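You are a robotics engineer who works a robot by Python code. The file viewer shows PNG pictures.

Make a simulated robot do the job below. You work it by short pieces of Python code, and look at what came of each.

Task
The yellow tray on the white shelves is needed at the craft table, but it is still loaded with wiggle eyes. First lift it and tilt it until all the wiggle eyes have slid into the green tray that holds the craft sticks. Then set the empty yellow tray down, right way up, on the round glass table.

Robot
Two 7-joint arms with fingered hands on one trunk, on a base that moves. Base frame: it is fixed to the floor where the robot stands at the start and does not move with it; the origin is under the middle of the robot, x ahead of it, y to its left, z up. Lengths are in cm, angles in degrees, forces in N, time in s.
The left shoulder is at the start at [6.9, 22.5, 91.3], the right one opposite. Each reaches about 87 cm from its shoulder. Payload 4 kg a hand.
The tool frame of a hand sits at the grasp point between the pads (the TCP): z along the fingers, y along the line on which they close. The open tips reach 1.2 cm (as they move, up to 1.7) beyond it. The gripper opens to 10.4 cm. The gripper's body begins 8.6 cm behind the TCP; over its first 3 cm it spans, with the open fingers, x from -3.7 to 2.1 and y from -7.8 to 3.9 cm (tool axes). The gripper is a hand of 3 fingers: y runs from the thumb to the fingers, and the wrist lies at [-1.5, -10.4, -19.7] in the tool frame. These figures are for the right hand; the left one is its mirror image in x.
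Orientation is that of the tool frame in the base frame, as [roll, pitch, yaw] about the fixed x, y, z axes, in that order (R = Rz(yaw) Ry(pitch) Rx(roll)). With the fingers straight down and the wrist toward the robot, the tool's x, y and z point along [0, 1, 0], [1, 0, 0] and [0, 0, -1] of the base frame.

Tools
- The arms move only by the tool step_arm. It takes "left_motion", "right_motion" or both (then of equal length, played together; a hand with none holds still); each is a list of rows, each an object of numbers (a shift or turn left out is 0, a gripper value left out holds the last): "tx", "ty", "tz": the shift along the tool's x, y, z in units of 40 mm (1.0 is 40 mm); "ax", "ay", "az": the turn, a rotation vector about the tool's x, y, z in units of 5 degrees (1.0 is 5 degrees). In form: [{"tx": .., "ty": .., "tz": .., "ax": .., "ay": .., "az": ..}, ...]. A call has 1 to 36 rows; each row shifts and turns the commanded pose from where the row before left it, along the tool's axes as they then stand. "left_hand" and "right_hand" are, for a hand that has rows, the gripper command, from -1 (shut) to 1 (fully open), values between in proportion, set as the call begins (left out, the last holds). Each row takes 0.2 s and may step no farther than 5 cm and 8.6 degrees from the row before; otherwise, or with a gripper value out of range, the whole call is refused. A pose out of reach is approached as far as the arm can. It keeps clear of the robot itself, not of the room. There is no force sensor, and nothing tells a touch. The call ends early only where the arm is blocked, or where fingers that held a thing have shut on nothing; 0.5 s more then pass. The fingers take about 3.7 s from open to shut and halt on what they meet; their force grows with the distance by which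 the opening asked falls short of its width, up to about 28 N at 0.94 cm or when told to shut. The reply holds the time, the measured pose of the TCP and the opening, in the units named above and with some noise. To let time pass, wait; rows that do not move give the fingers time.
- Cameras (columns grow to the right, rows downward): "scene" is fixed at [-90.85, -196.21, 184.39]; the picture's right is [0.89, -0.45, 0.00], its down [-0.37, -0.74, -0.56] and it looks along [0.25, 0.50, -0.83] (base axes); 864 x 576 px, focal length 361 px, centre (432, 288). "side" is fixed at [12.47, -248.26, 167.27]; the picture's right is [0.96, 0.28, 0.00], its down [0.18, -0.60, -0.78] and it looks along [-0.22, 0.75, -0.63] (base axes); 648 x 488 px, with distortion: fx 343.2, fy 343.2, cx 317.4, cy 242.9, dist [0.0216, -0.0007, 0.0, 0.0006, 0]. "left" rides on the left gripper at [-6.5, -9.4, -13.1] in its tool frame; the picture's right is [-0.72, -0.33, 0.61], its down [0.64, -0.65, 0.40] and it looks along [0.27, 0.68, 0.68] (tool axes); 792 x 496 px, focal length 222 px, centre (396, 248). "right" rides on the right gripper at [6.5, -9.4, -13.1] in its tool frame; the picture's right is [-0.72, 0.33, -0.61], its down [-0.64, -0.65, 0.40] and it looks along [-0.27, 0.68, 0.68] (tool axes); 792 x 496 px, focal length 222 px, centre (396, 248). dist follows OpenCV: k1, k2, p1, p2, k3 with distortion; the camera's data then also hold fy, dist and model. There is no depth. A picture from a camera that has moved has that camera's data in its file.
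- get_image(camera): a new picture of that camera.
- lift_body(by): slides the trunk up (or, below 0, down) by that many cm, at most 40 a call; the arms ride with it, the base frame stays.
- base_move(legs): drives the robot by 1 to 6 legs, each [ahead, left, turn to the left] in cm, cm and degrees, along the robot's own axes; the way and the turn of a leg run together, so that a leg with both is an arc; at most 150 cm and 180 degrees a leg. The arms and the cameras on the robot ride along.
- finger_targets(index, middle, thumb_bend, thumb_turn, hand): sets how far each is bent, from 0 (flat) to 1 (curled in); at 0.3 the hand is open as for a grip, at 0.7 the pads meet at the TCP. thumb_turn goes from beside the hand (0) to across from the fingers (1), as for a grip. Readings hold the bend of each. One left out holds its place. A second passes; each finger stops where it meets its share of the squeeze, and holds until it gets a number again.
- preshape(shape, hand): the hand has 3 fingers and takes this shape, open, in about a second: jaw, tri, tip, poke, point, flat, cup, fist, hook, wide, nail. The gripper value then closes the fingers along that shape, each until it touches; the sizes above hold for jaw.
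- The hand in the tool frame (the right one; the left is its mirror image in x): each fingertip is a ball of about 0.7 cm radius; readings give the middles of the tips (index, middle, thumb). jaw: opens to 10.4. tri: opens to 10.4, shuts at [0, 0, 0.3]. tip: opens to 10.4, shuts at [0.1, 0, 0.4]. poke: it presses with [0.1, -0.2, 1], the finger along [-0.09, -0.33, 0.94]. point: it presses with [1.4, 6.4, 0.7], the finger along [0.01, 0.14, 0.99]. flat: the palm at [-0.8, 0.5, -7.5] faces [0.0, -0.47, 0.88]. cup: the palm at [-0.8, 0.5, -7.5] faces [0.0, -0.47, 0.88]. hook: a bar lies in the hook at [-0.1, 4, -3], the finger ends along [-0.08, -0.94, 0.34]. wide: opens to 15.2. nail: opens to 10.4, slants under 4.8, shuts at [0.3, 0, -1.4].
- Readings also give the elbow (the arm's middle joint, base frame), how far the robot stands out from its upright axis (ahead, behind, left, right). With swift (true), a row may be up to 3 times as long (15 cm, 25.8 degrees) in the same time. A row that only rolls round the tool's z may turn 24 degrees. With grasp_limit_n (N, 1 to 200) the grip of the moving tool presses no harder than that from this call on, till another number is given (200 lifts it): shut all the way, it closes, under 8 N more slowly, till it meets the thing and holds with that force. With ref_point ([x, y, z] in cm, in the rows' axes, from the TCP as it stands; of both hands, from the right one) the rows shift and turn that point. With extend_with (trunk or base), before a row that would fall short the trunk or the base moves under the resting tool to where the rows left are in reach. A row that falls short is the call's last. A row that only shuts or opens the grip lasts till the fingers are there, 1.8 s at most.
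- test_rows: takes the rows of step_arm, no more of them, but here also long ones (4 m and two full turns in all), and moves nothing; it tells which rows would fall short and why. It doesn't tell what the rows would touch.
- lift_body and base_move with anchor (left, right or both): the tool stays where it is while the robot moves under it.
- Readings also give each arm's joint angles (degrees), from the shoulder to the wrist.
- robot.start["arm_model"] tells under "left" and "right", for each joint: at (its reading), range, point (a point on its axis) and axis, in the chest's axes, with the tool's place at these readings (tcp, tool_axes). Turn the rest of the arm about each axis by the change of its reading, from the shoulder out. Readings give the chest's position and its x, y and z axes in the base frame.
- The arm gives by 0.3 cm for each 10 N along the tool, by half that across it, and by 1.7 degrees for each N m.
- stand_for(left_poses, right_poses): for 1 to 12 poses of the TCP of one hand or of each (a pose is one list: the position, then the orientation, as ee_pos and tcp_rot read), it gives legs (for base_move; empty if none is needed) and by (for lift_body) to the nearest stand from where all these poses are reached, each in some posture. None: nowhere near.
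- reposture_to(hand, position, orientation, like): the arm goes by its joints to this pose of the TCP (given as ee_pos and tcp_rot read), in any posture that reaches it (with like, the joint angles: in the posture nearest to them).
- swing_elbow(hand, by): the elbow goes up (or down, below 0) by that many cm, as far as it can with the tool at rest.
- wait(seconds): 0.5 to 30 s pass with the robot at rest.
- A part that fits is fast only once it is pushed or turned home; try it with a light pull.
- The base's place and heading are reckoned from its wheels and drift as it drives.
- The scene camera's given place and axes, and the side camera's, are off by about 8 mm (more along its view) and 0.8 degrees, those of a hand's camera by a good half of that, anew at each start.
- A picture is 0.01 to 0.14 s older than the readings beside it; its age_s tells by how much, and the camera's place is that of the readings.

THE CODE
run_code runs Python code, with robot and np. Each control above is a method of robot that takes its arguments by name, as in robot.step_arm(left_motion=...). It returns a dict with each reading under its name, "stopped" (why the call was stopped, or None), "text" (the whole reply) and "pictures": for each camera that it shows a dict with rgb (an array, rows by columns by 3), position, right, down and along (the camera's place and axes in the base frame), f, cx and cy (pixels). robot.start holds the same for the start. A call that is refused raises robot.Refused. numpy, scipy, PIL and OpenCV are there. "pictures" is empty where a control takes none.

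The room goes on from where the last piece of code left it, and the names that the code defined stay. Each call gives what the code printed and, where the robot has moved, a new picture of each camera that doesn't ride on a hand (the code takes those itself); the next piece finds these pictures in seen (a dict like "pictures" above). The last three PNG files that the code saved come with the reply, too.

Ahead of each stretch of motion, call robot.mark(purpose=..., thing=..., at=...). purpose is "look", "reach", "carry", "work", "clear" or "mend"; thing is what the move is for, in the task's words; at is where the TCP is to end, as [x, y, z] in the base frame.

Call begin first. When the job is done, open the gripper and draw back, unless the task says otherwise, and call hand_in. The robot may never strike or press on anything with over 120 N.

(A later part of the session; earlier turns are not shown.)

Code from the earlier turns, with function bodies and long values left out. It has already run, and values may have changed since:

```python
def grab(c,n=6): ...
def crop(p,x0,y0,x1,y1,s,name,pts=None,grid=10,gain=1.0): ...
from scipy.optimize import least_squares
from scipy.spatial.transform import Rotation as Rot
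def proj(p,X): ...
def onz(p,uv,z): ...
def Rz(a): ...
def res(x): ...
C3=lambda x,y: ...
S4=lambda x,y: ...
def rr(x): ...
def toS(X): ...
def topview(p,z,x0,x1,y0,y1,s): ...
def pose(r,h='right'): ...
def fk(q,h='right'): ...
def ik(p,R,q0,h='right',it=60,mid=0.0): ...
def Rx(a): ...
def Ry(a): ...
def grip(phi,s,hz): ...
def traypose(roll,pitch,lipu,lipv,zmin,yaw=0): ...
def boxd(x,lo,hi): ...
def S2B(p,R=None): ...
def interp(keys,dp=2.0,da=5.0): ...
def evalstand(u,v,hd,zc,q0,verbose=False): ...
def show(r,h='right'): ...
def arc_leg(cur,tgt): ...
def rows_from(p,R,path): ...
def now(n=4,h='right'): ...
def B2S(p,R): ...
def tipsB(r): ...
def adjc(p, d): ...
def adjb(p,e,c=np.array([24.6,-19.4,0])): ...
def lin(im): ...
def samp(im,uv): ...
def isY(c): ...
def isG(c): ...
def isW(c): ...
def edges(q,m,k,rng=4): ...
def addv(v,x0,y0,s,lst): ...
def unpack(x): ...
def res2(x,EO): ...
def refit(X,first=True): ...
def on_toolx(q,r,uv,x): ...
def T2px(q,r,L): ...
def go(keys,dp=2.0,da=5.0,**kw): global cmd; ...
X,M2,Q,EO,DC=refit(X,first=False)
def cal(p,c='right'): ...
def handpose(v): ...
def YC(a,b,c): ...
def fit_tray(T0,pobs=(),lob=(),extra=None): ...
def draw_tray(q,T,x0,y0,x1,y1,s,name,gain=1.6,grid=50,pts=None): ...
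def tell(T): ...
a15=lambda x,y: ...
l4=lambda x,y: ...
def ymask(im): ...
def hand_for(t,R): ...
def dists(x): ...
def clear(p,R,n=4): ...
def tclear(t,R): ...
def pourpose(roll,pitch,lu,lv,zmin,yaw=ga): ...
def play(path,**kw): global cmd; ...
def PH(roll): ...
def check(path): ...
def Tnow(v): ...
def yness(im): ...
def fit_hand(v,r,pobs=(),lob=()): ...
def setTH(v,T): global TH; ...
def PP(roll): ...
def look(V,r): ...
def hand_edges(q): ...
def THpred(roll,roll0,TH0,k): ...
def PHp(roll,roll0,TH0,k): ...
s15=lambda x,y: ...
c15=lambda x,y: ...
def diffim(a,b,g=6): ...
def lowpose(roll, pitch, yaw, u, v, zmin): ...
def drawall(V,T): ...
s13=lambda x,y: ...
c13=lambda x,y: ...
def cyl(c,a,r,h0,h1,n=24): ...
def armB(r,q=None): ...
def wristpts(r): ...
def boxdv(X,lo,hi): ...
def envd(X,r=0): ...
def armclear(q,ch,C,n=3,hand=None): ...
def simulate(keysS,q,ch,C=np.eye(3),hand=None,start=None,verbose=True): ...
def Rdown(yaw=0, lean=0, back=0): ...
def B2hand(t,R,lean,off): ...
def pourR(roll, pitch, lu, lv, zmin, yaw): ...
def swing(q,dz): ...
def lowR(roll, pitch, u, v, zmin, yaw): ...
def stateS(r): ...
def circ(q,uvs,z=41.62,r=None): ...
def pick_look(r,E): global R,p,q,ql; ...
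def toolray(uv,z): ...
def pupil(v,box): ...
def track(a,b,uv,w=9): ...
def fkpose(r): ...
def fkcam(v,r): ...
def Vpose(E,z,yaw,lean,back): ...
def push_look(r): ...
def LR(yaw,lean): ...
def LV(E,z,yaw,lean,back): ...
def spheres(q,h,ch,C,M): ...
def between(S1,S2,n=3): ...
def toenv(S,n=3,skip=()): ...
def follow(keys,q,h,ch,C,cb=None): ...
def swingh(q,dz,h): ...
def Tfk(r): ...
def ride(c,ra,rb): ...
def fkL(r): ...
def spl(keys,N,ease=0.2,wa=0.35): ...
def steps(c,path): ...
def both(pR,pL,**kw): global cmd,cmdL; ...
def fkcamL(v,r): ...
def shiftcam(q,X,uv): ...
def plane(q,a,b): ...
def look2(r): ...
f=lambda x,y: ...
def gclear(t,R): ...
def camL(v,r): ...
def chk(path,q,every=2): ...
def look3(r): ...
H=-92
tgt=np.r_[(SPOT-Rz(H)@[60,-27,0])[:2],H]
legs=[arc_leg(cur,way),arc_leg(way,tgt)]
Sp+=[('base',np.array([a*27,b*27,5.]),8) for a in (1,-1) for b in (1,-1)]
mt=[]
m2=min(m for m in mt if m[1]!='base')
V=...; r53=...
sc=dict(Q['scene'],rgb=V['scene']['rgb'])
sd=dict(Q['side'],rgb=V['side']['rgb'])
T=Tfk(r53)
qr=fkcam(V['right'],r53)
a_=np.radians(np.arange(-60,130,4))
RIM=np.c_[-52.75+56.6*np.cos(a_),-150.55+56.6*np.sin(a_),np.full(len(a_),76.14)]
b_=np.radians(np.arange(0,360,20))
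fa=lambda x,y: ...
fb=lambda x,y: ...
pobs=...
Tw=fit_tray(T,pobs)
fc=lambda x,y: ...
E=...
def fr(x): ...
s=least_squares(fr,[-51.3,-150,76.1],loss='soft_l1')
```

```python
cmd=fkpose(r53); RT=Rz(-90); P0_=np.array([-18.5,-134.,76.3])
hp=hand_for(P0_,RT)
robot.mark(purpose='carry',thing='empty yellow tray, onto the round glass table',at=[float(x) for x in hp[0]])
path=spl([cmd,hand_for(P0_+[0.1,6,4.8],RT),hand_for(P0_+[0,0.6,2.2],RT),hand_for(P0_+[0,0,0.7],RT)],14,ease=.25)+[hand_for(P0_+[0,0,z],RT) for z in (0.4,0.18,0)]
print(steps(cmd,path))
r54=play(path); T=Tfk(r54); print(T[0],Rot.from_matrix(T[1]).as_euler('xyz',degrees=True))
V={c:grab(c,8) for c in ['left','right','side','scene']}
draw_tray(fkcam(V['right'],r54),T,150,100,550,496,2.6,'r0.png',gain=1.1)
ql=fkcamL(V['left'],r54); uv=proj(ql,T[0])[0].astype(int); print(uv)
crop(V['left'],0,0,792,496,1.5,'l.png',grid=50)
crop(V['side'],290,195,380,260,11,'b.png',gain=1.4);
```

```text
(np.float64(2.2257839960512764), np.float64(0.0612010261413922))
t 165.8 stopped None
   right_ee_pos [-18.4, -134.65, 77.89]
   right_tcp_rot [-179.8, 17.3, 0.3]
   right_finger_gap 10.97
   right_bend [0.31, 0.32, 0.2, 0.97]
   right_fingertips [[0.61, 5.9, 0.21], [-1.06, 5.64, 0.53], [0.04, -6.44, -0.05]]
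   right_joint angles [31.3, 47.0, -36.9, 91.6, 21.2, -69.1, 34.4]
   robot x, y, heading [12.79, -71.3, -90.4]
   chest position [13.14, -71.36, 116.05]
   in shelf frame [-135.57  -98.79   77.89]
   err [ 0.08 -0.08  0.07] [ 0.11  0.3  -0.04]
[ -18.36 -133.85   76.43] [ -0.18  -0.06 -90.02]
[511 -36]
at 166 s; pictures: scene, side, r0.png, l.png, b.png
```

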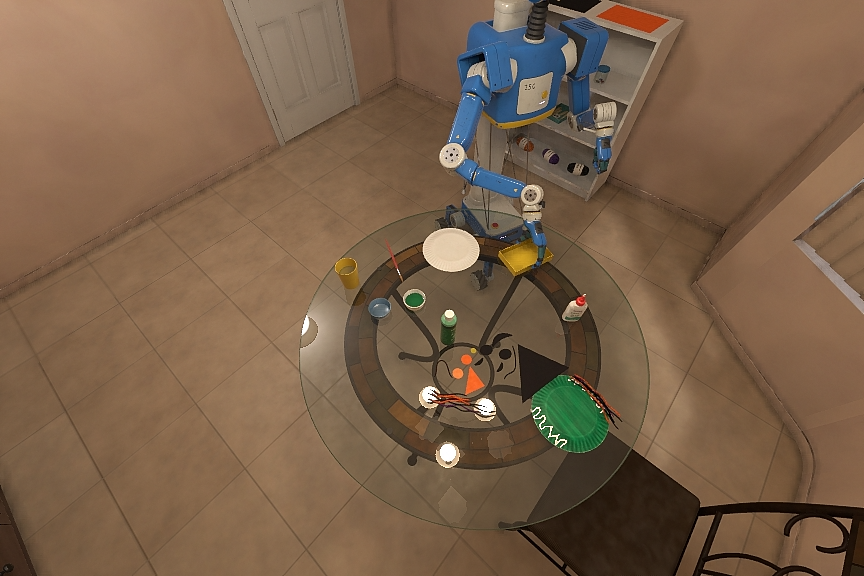

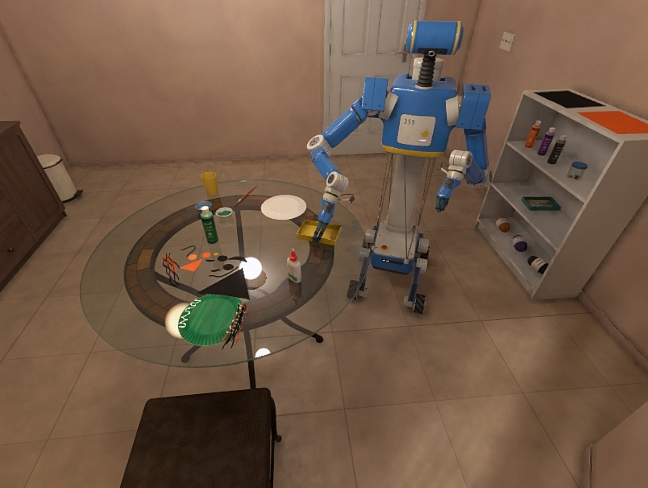

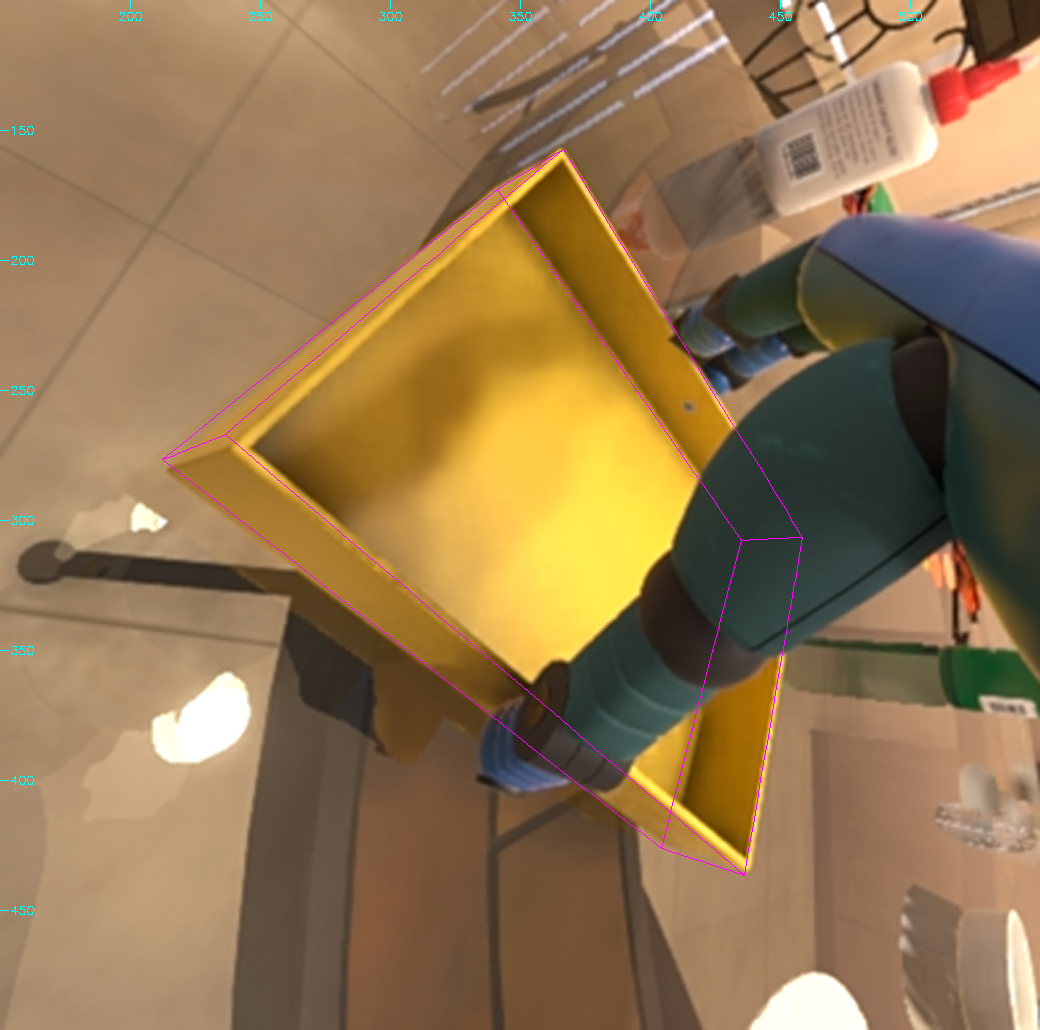

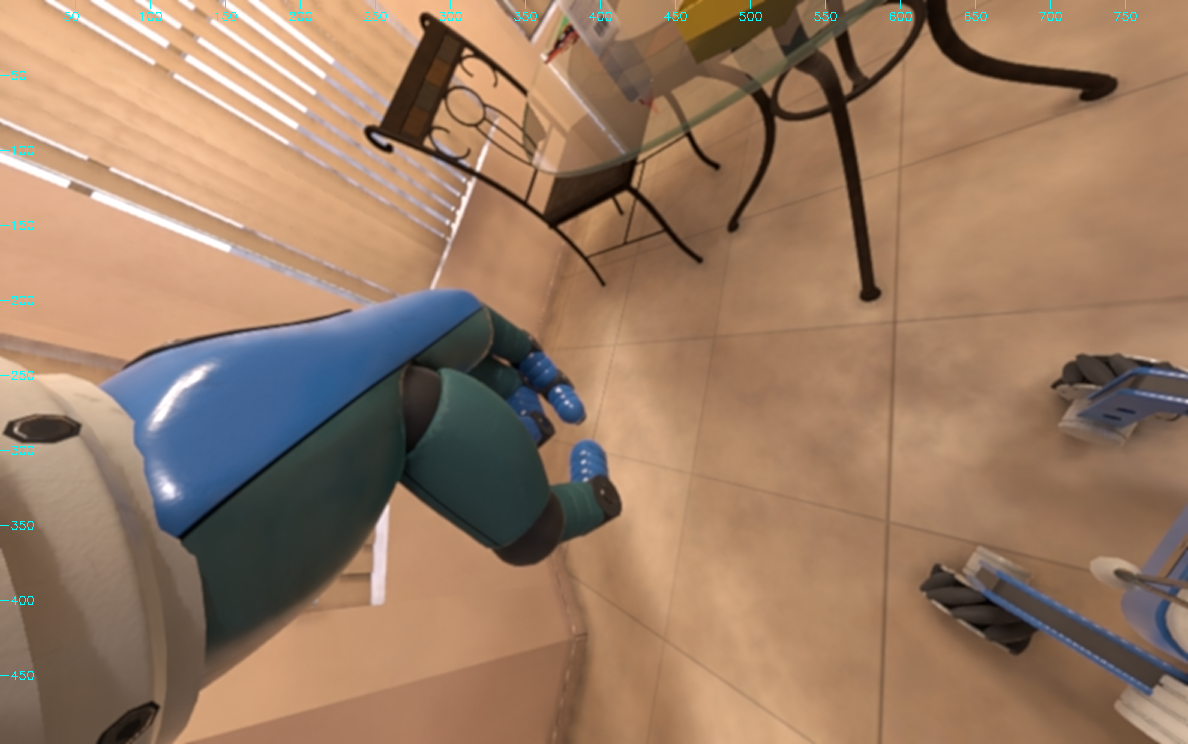

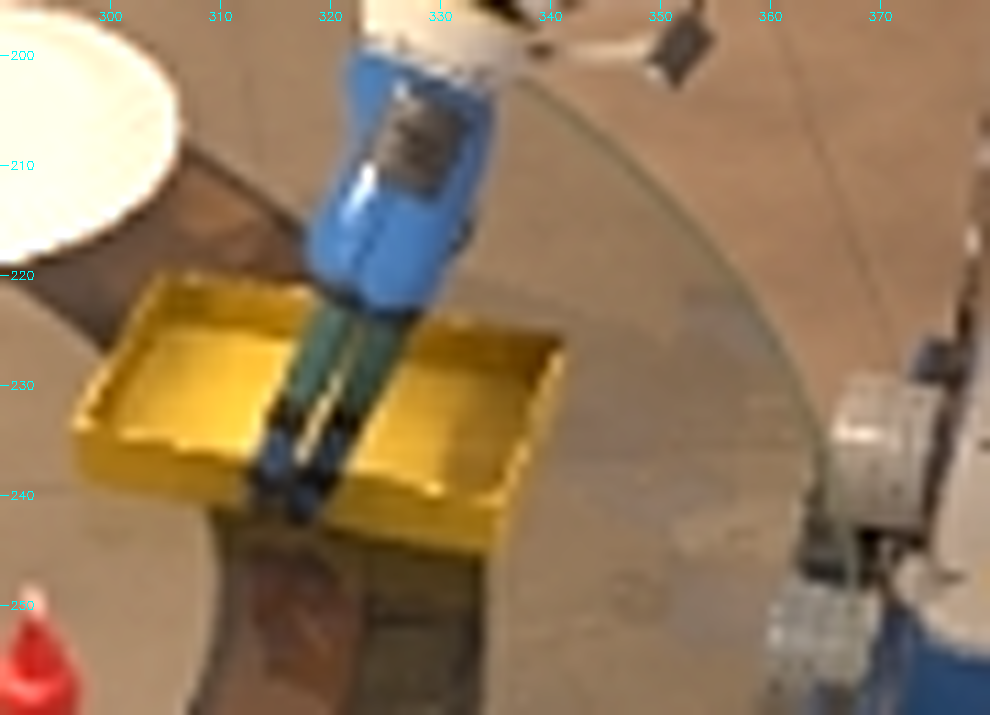

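```python
crop(V['left'],435,0,535,55,12,'l.png',grid=10,gain=1.6); crop(V['right'],190,250,360,410,6,'r1.png',grid=20,gain=1.5)
print(proj(camL(V['left'],r54),T[0]+np.array([YC(1,1,1),YC(1,1,0),YC(1,1,-1)])@T[1].T))
qr=fkcam(V['right'],r54); print(proj(qr,T[0]+np.array([YC(-1,1,1),YC(-1,1,0),YC(-1,1,-1),YC(-1,0,-1)])@T[1].T))
```

```text
[[447.16  15.3 ]
 [455.65  30.89]
 [463.4   45.12]]
[[236.37 266.92]
 [212.38 276.6 ]
 [195.15 283.56]
 [309.08 367.37]]
at 166 s; pictures: l.png, r1.png
```

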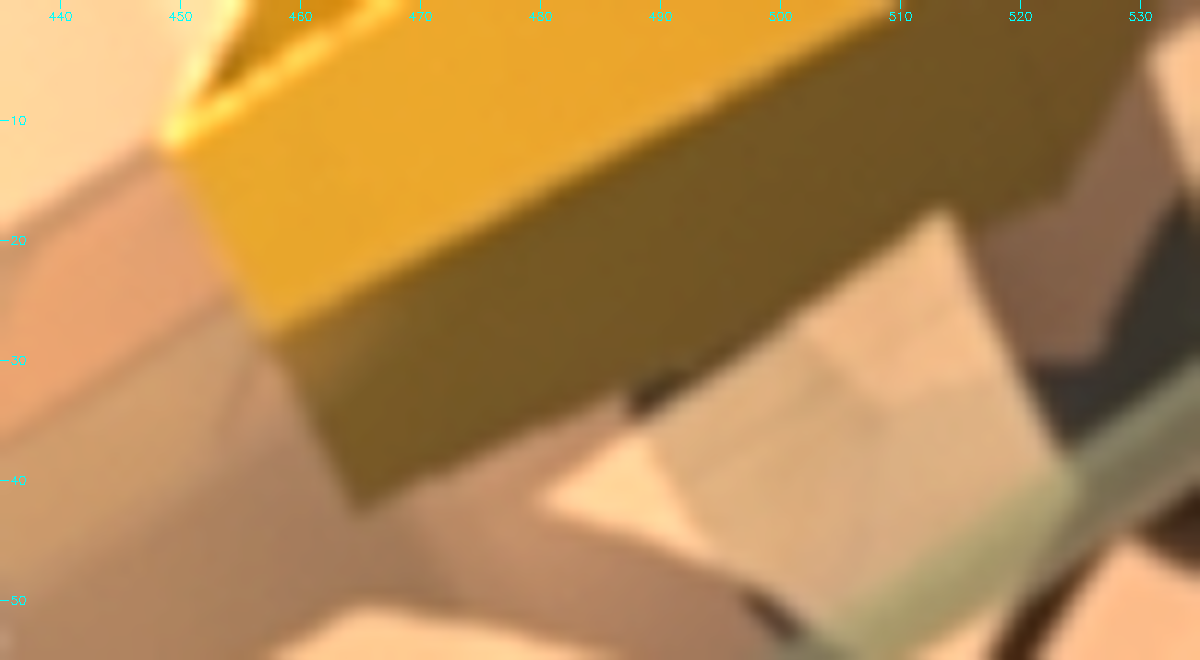

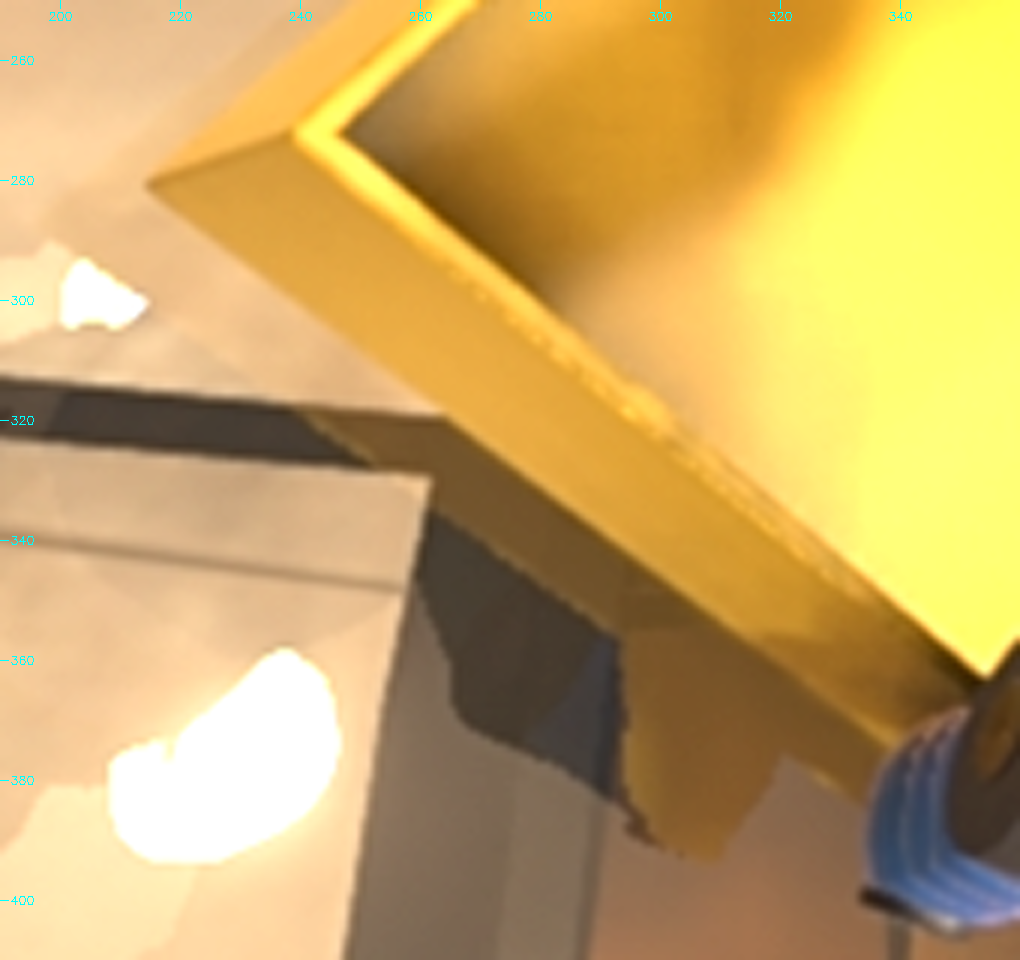

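```python
end=(cmd[0]+[1.5,17,10],cmd[1])
robot.mark(purpose='clear',thing='yellow tray',at=[float(x) for x in end[0]])
r55=robot.step_arm(right_motion=[{}],right_hand=0.85); show(r55)
if r55['right_finger_gap']>12.8 and r55['right_fingertips'][0][1]>6.6 and r55['right_fingertips'][2][1]<-7.3:
    path=spl([cmd,(cmd[0]+[0,0.2,3.6],cmd[1]),(cmd[0]+[0.4,5,7.8],cmd[1]),end],12,ease=.25)
    print(robot.test_rows(right_motion=rows_from(*cmd,path))['text'][:60])
    r56=play(path,left_motion=[{}]*12,left_hand=1); show(r56,'left')
V={c:grab(c,8) for c in ['left','right','side','scene']}
crop(V['right'],0,0,792,496,1.6,'r0.png',grid=50)
crop(V['scene'],400,170,640,340,5,'a.png',gain=1.4,grid=50); crop(V['side'],470,90,648,300,5,'b.png',gain=1.5,grid=50);
```

```text
t 167.6 stopped None
   right_ee_pos [-18.34, -134.63, 77.75]
   right_tcp_rot [-179.8, 17.3, 0.3]
   right_finger_gap 14.26
   right_bend [0.19, 0.2, 0.0, 1.0]
   right_fingertips [[0.55, 7.72, -0.91], [-1.17, 7.67, -0.84], [-0.02, -7.86, -1.01]]
   right_joint angles [31.3, 46.9, -36.9, 91.5, 21.0, -69.1, 34.4]
   robot x, y, heading [12.79, -71.3, -90.4]
   chest position [13.12, -71.38, 116.05]
   in shelf frame [-135.51  -98.8    77.75]
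every row is in reach
right fingertips at the last pose, as 
t 170.4 stopped None
   right_ee_pos [-16.88, -117.65, 87.93]
   right_tcp_rot [-179.9, 17.3, 0.2]
   right_finger_gap 14.26
   right_bend [0.19, 0.2, 0.0, 1.0]
   right_fingertips [[0.55, 7.72, -0.91], [-1.15, 7.82, -0.88], [-0.02, -7.86, -1.01]]
   right_joint angles [14.8, 64.3, -25.5, 135.3, 26.6, -89.9, 46.3]
   robot x, y, heading [12.79, -71.3, -90.4]
   chest position [13.1, -71.32, 116.04]
   in shelf frame [-128.    -83.5    87.93]
   err [ 0.1  -0.08  0.11] [ 0.01  0.3  -0.11]
t 170.4 stopped None
   left_ee_pos [30.19, -113.51, 84.45]
   left_tcp_rot [-179.7, -7.0, -21.7]
   left_finger_gap 10.4
   left_bend [0.3, 0.93, 0.3, 0.97]
   left_fingertips [[0.0, 5.69, 0.25], [0.95, -0.44, -4.7], [0.03, -5.94, 0.16]]
   left_joint angles [-0.6, 22.5, -14.8, 139.2, 14.9, -93.7, 5.9]
   robot x, y, heading [12.79, -71.3, -90.4]
   chest position [13.1, -71.32, 116.04]
   in shelf frame [-82.63 -96.68  84.45]
at 170 s; pictures: scene, side, r0.png, a.png, b.png
```

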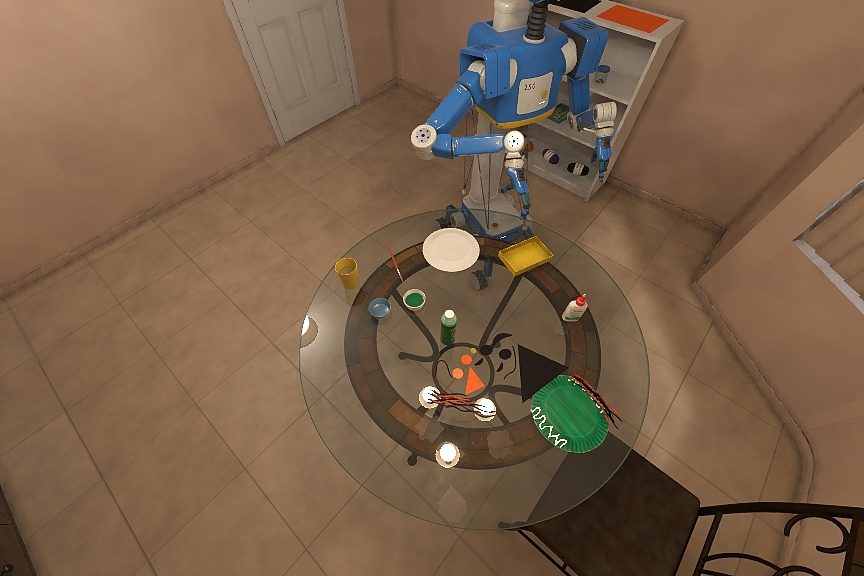

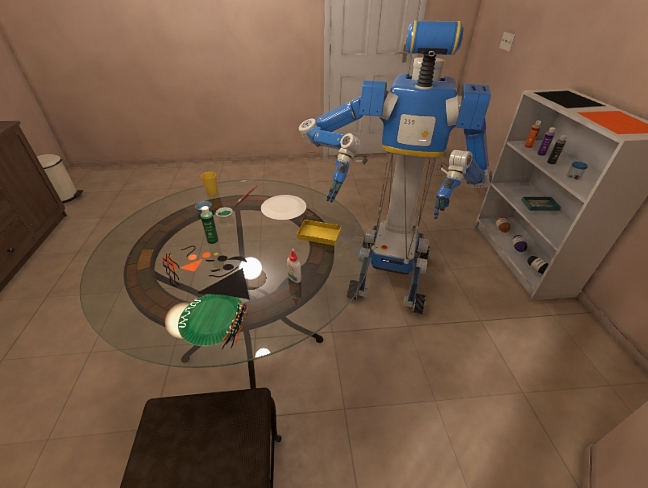

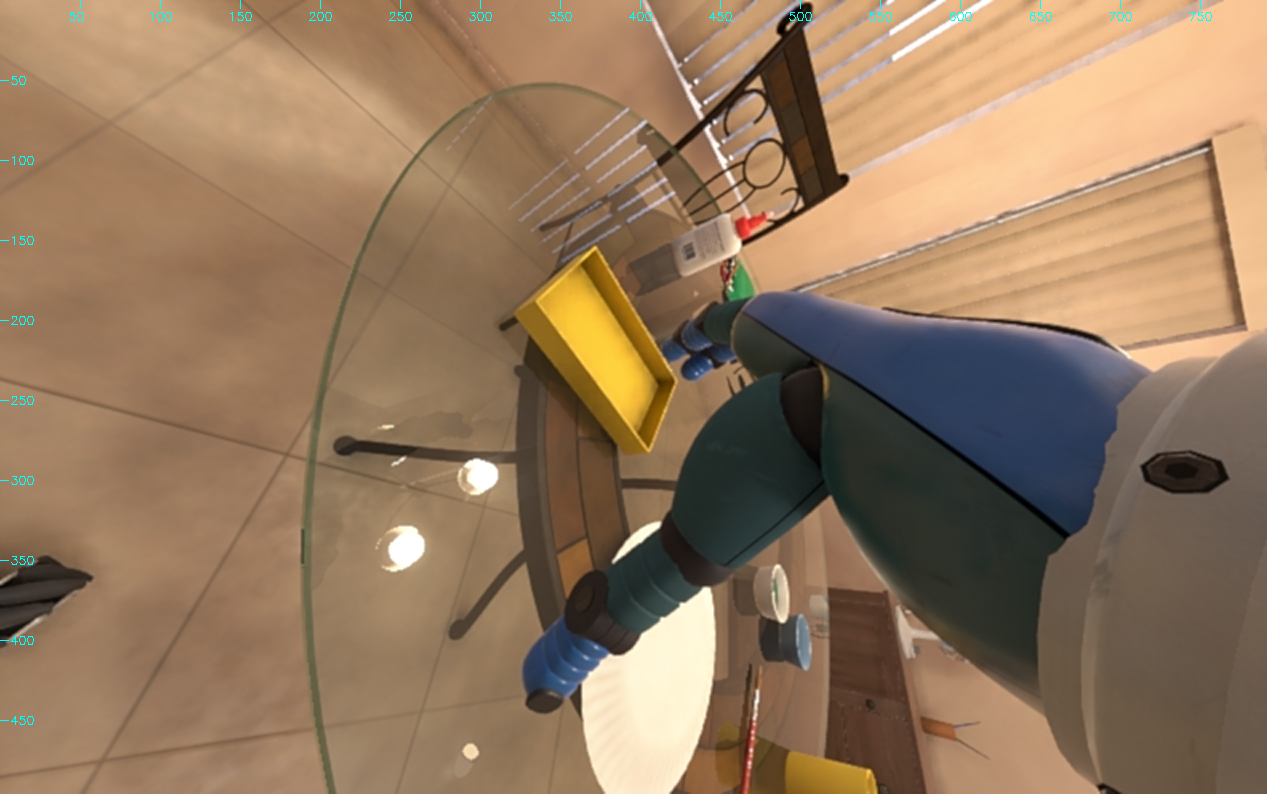

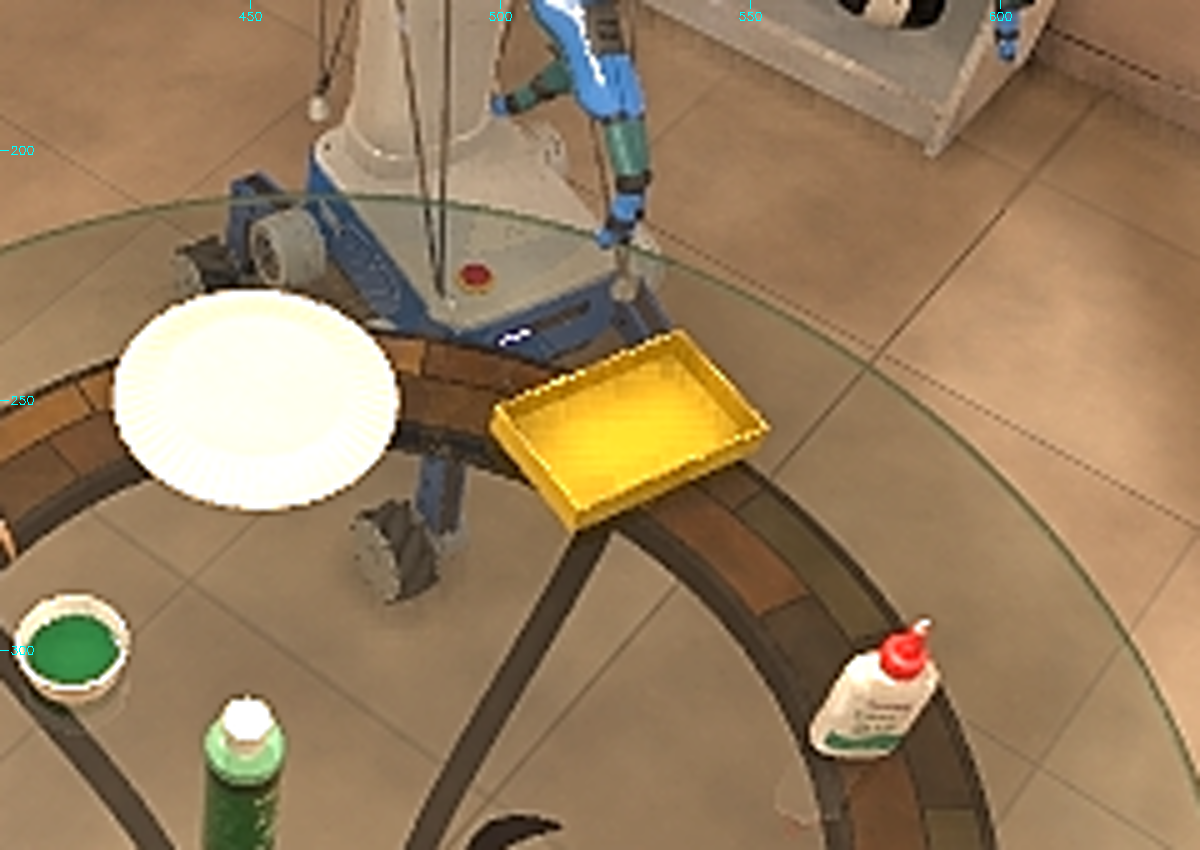

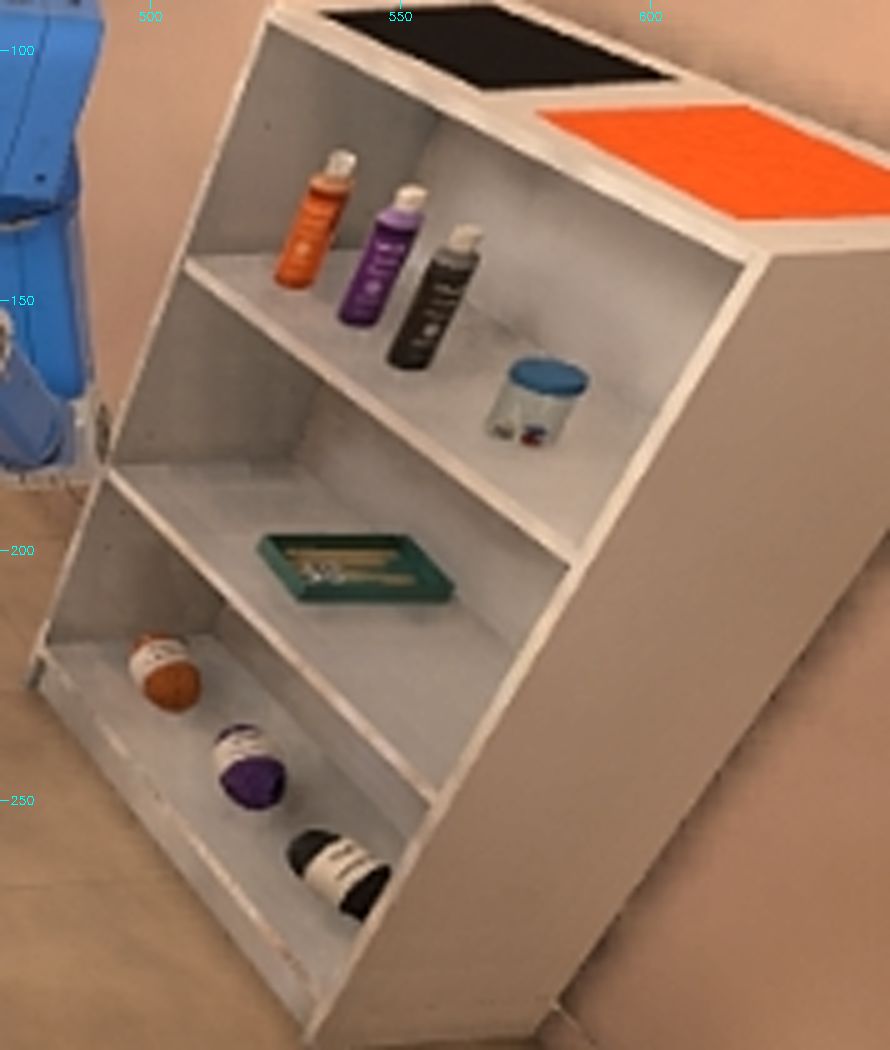

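Request:
hand_in()

```text
Handed in.
```

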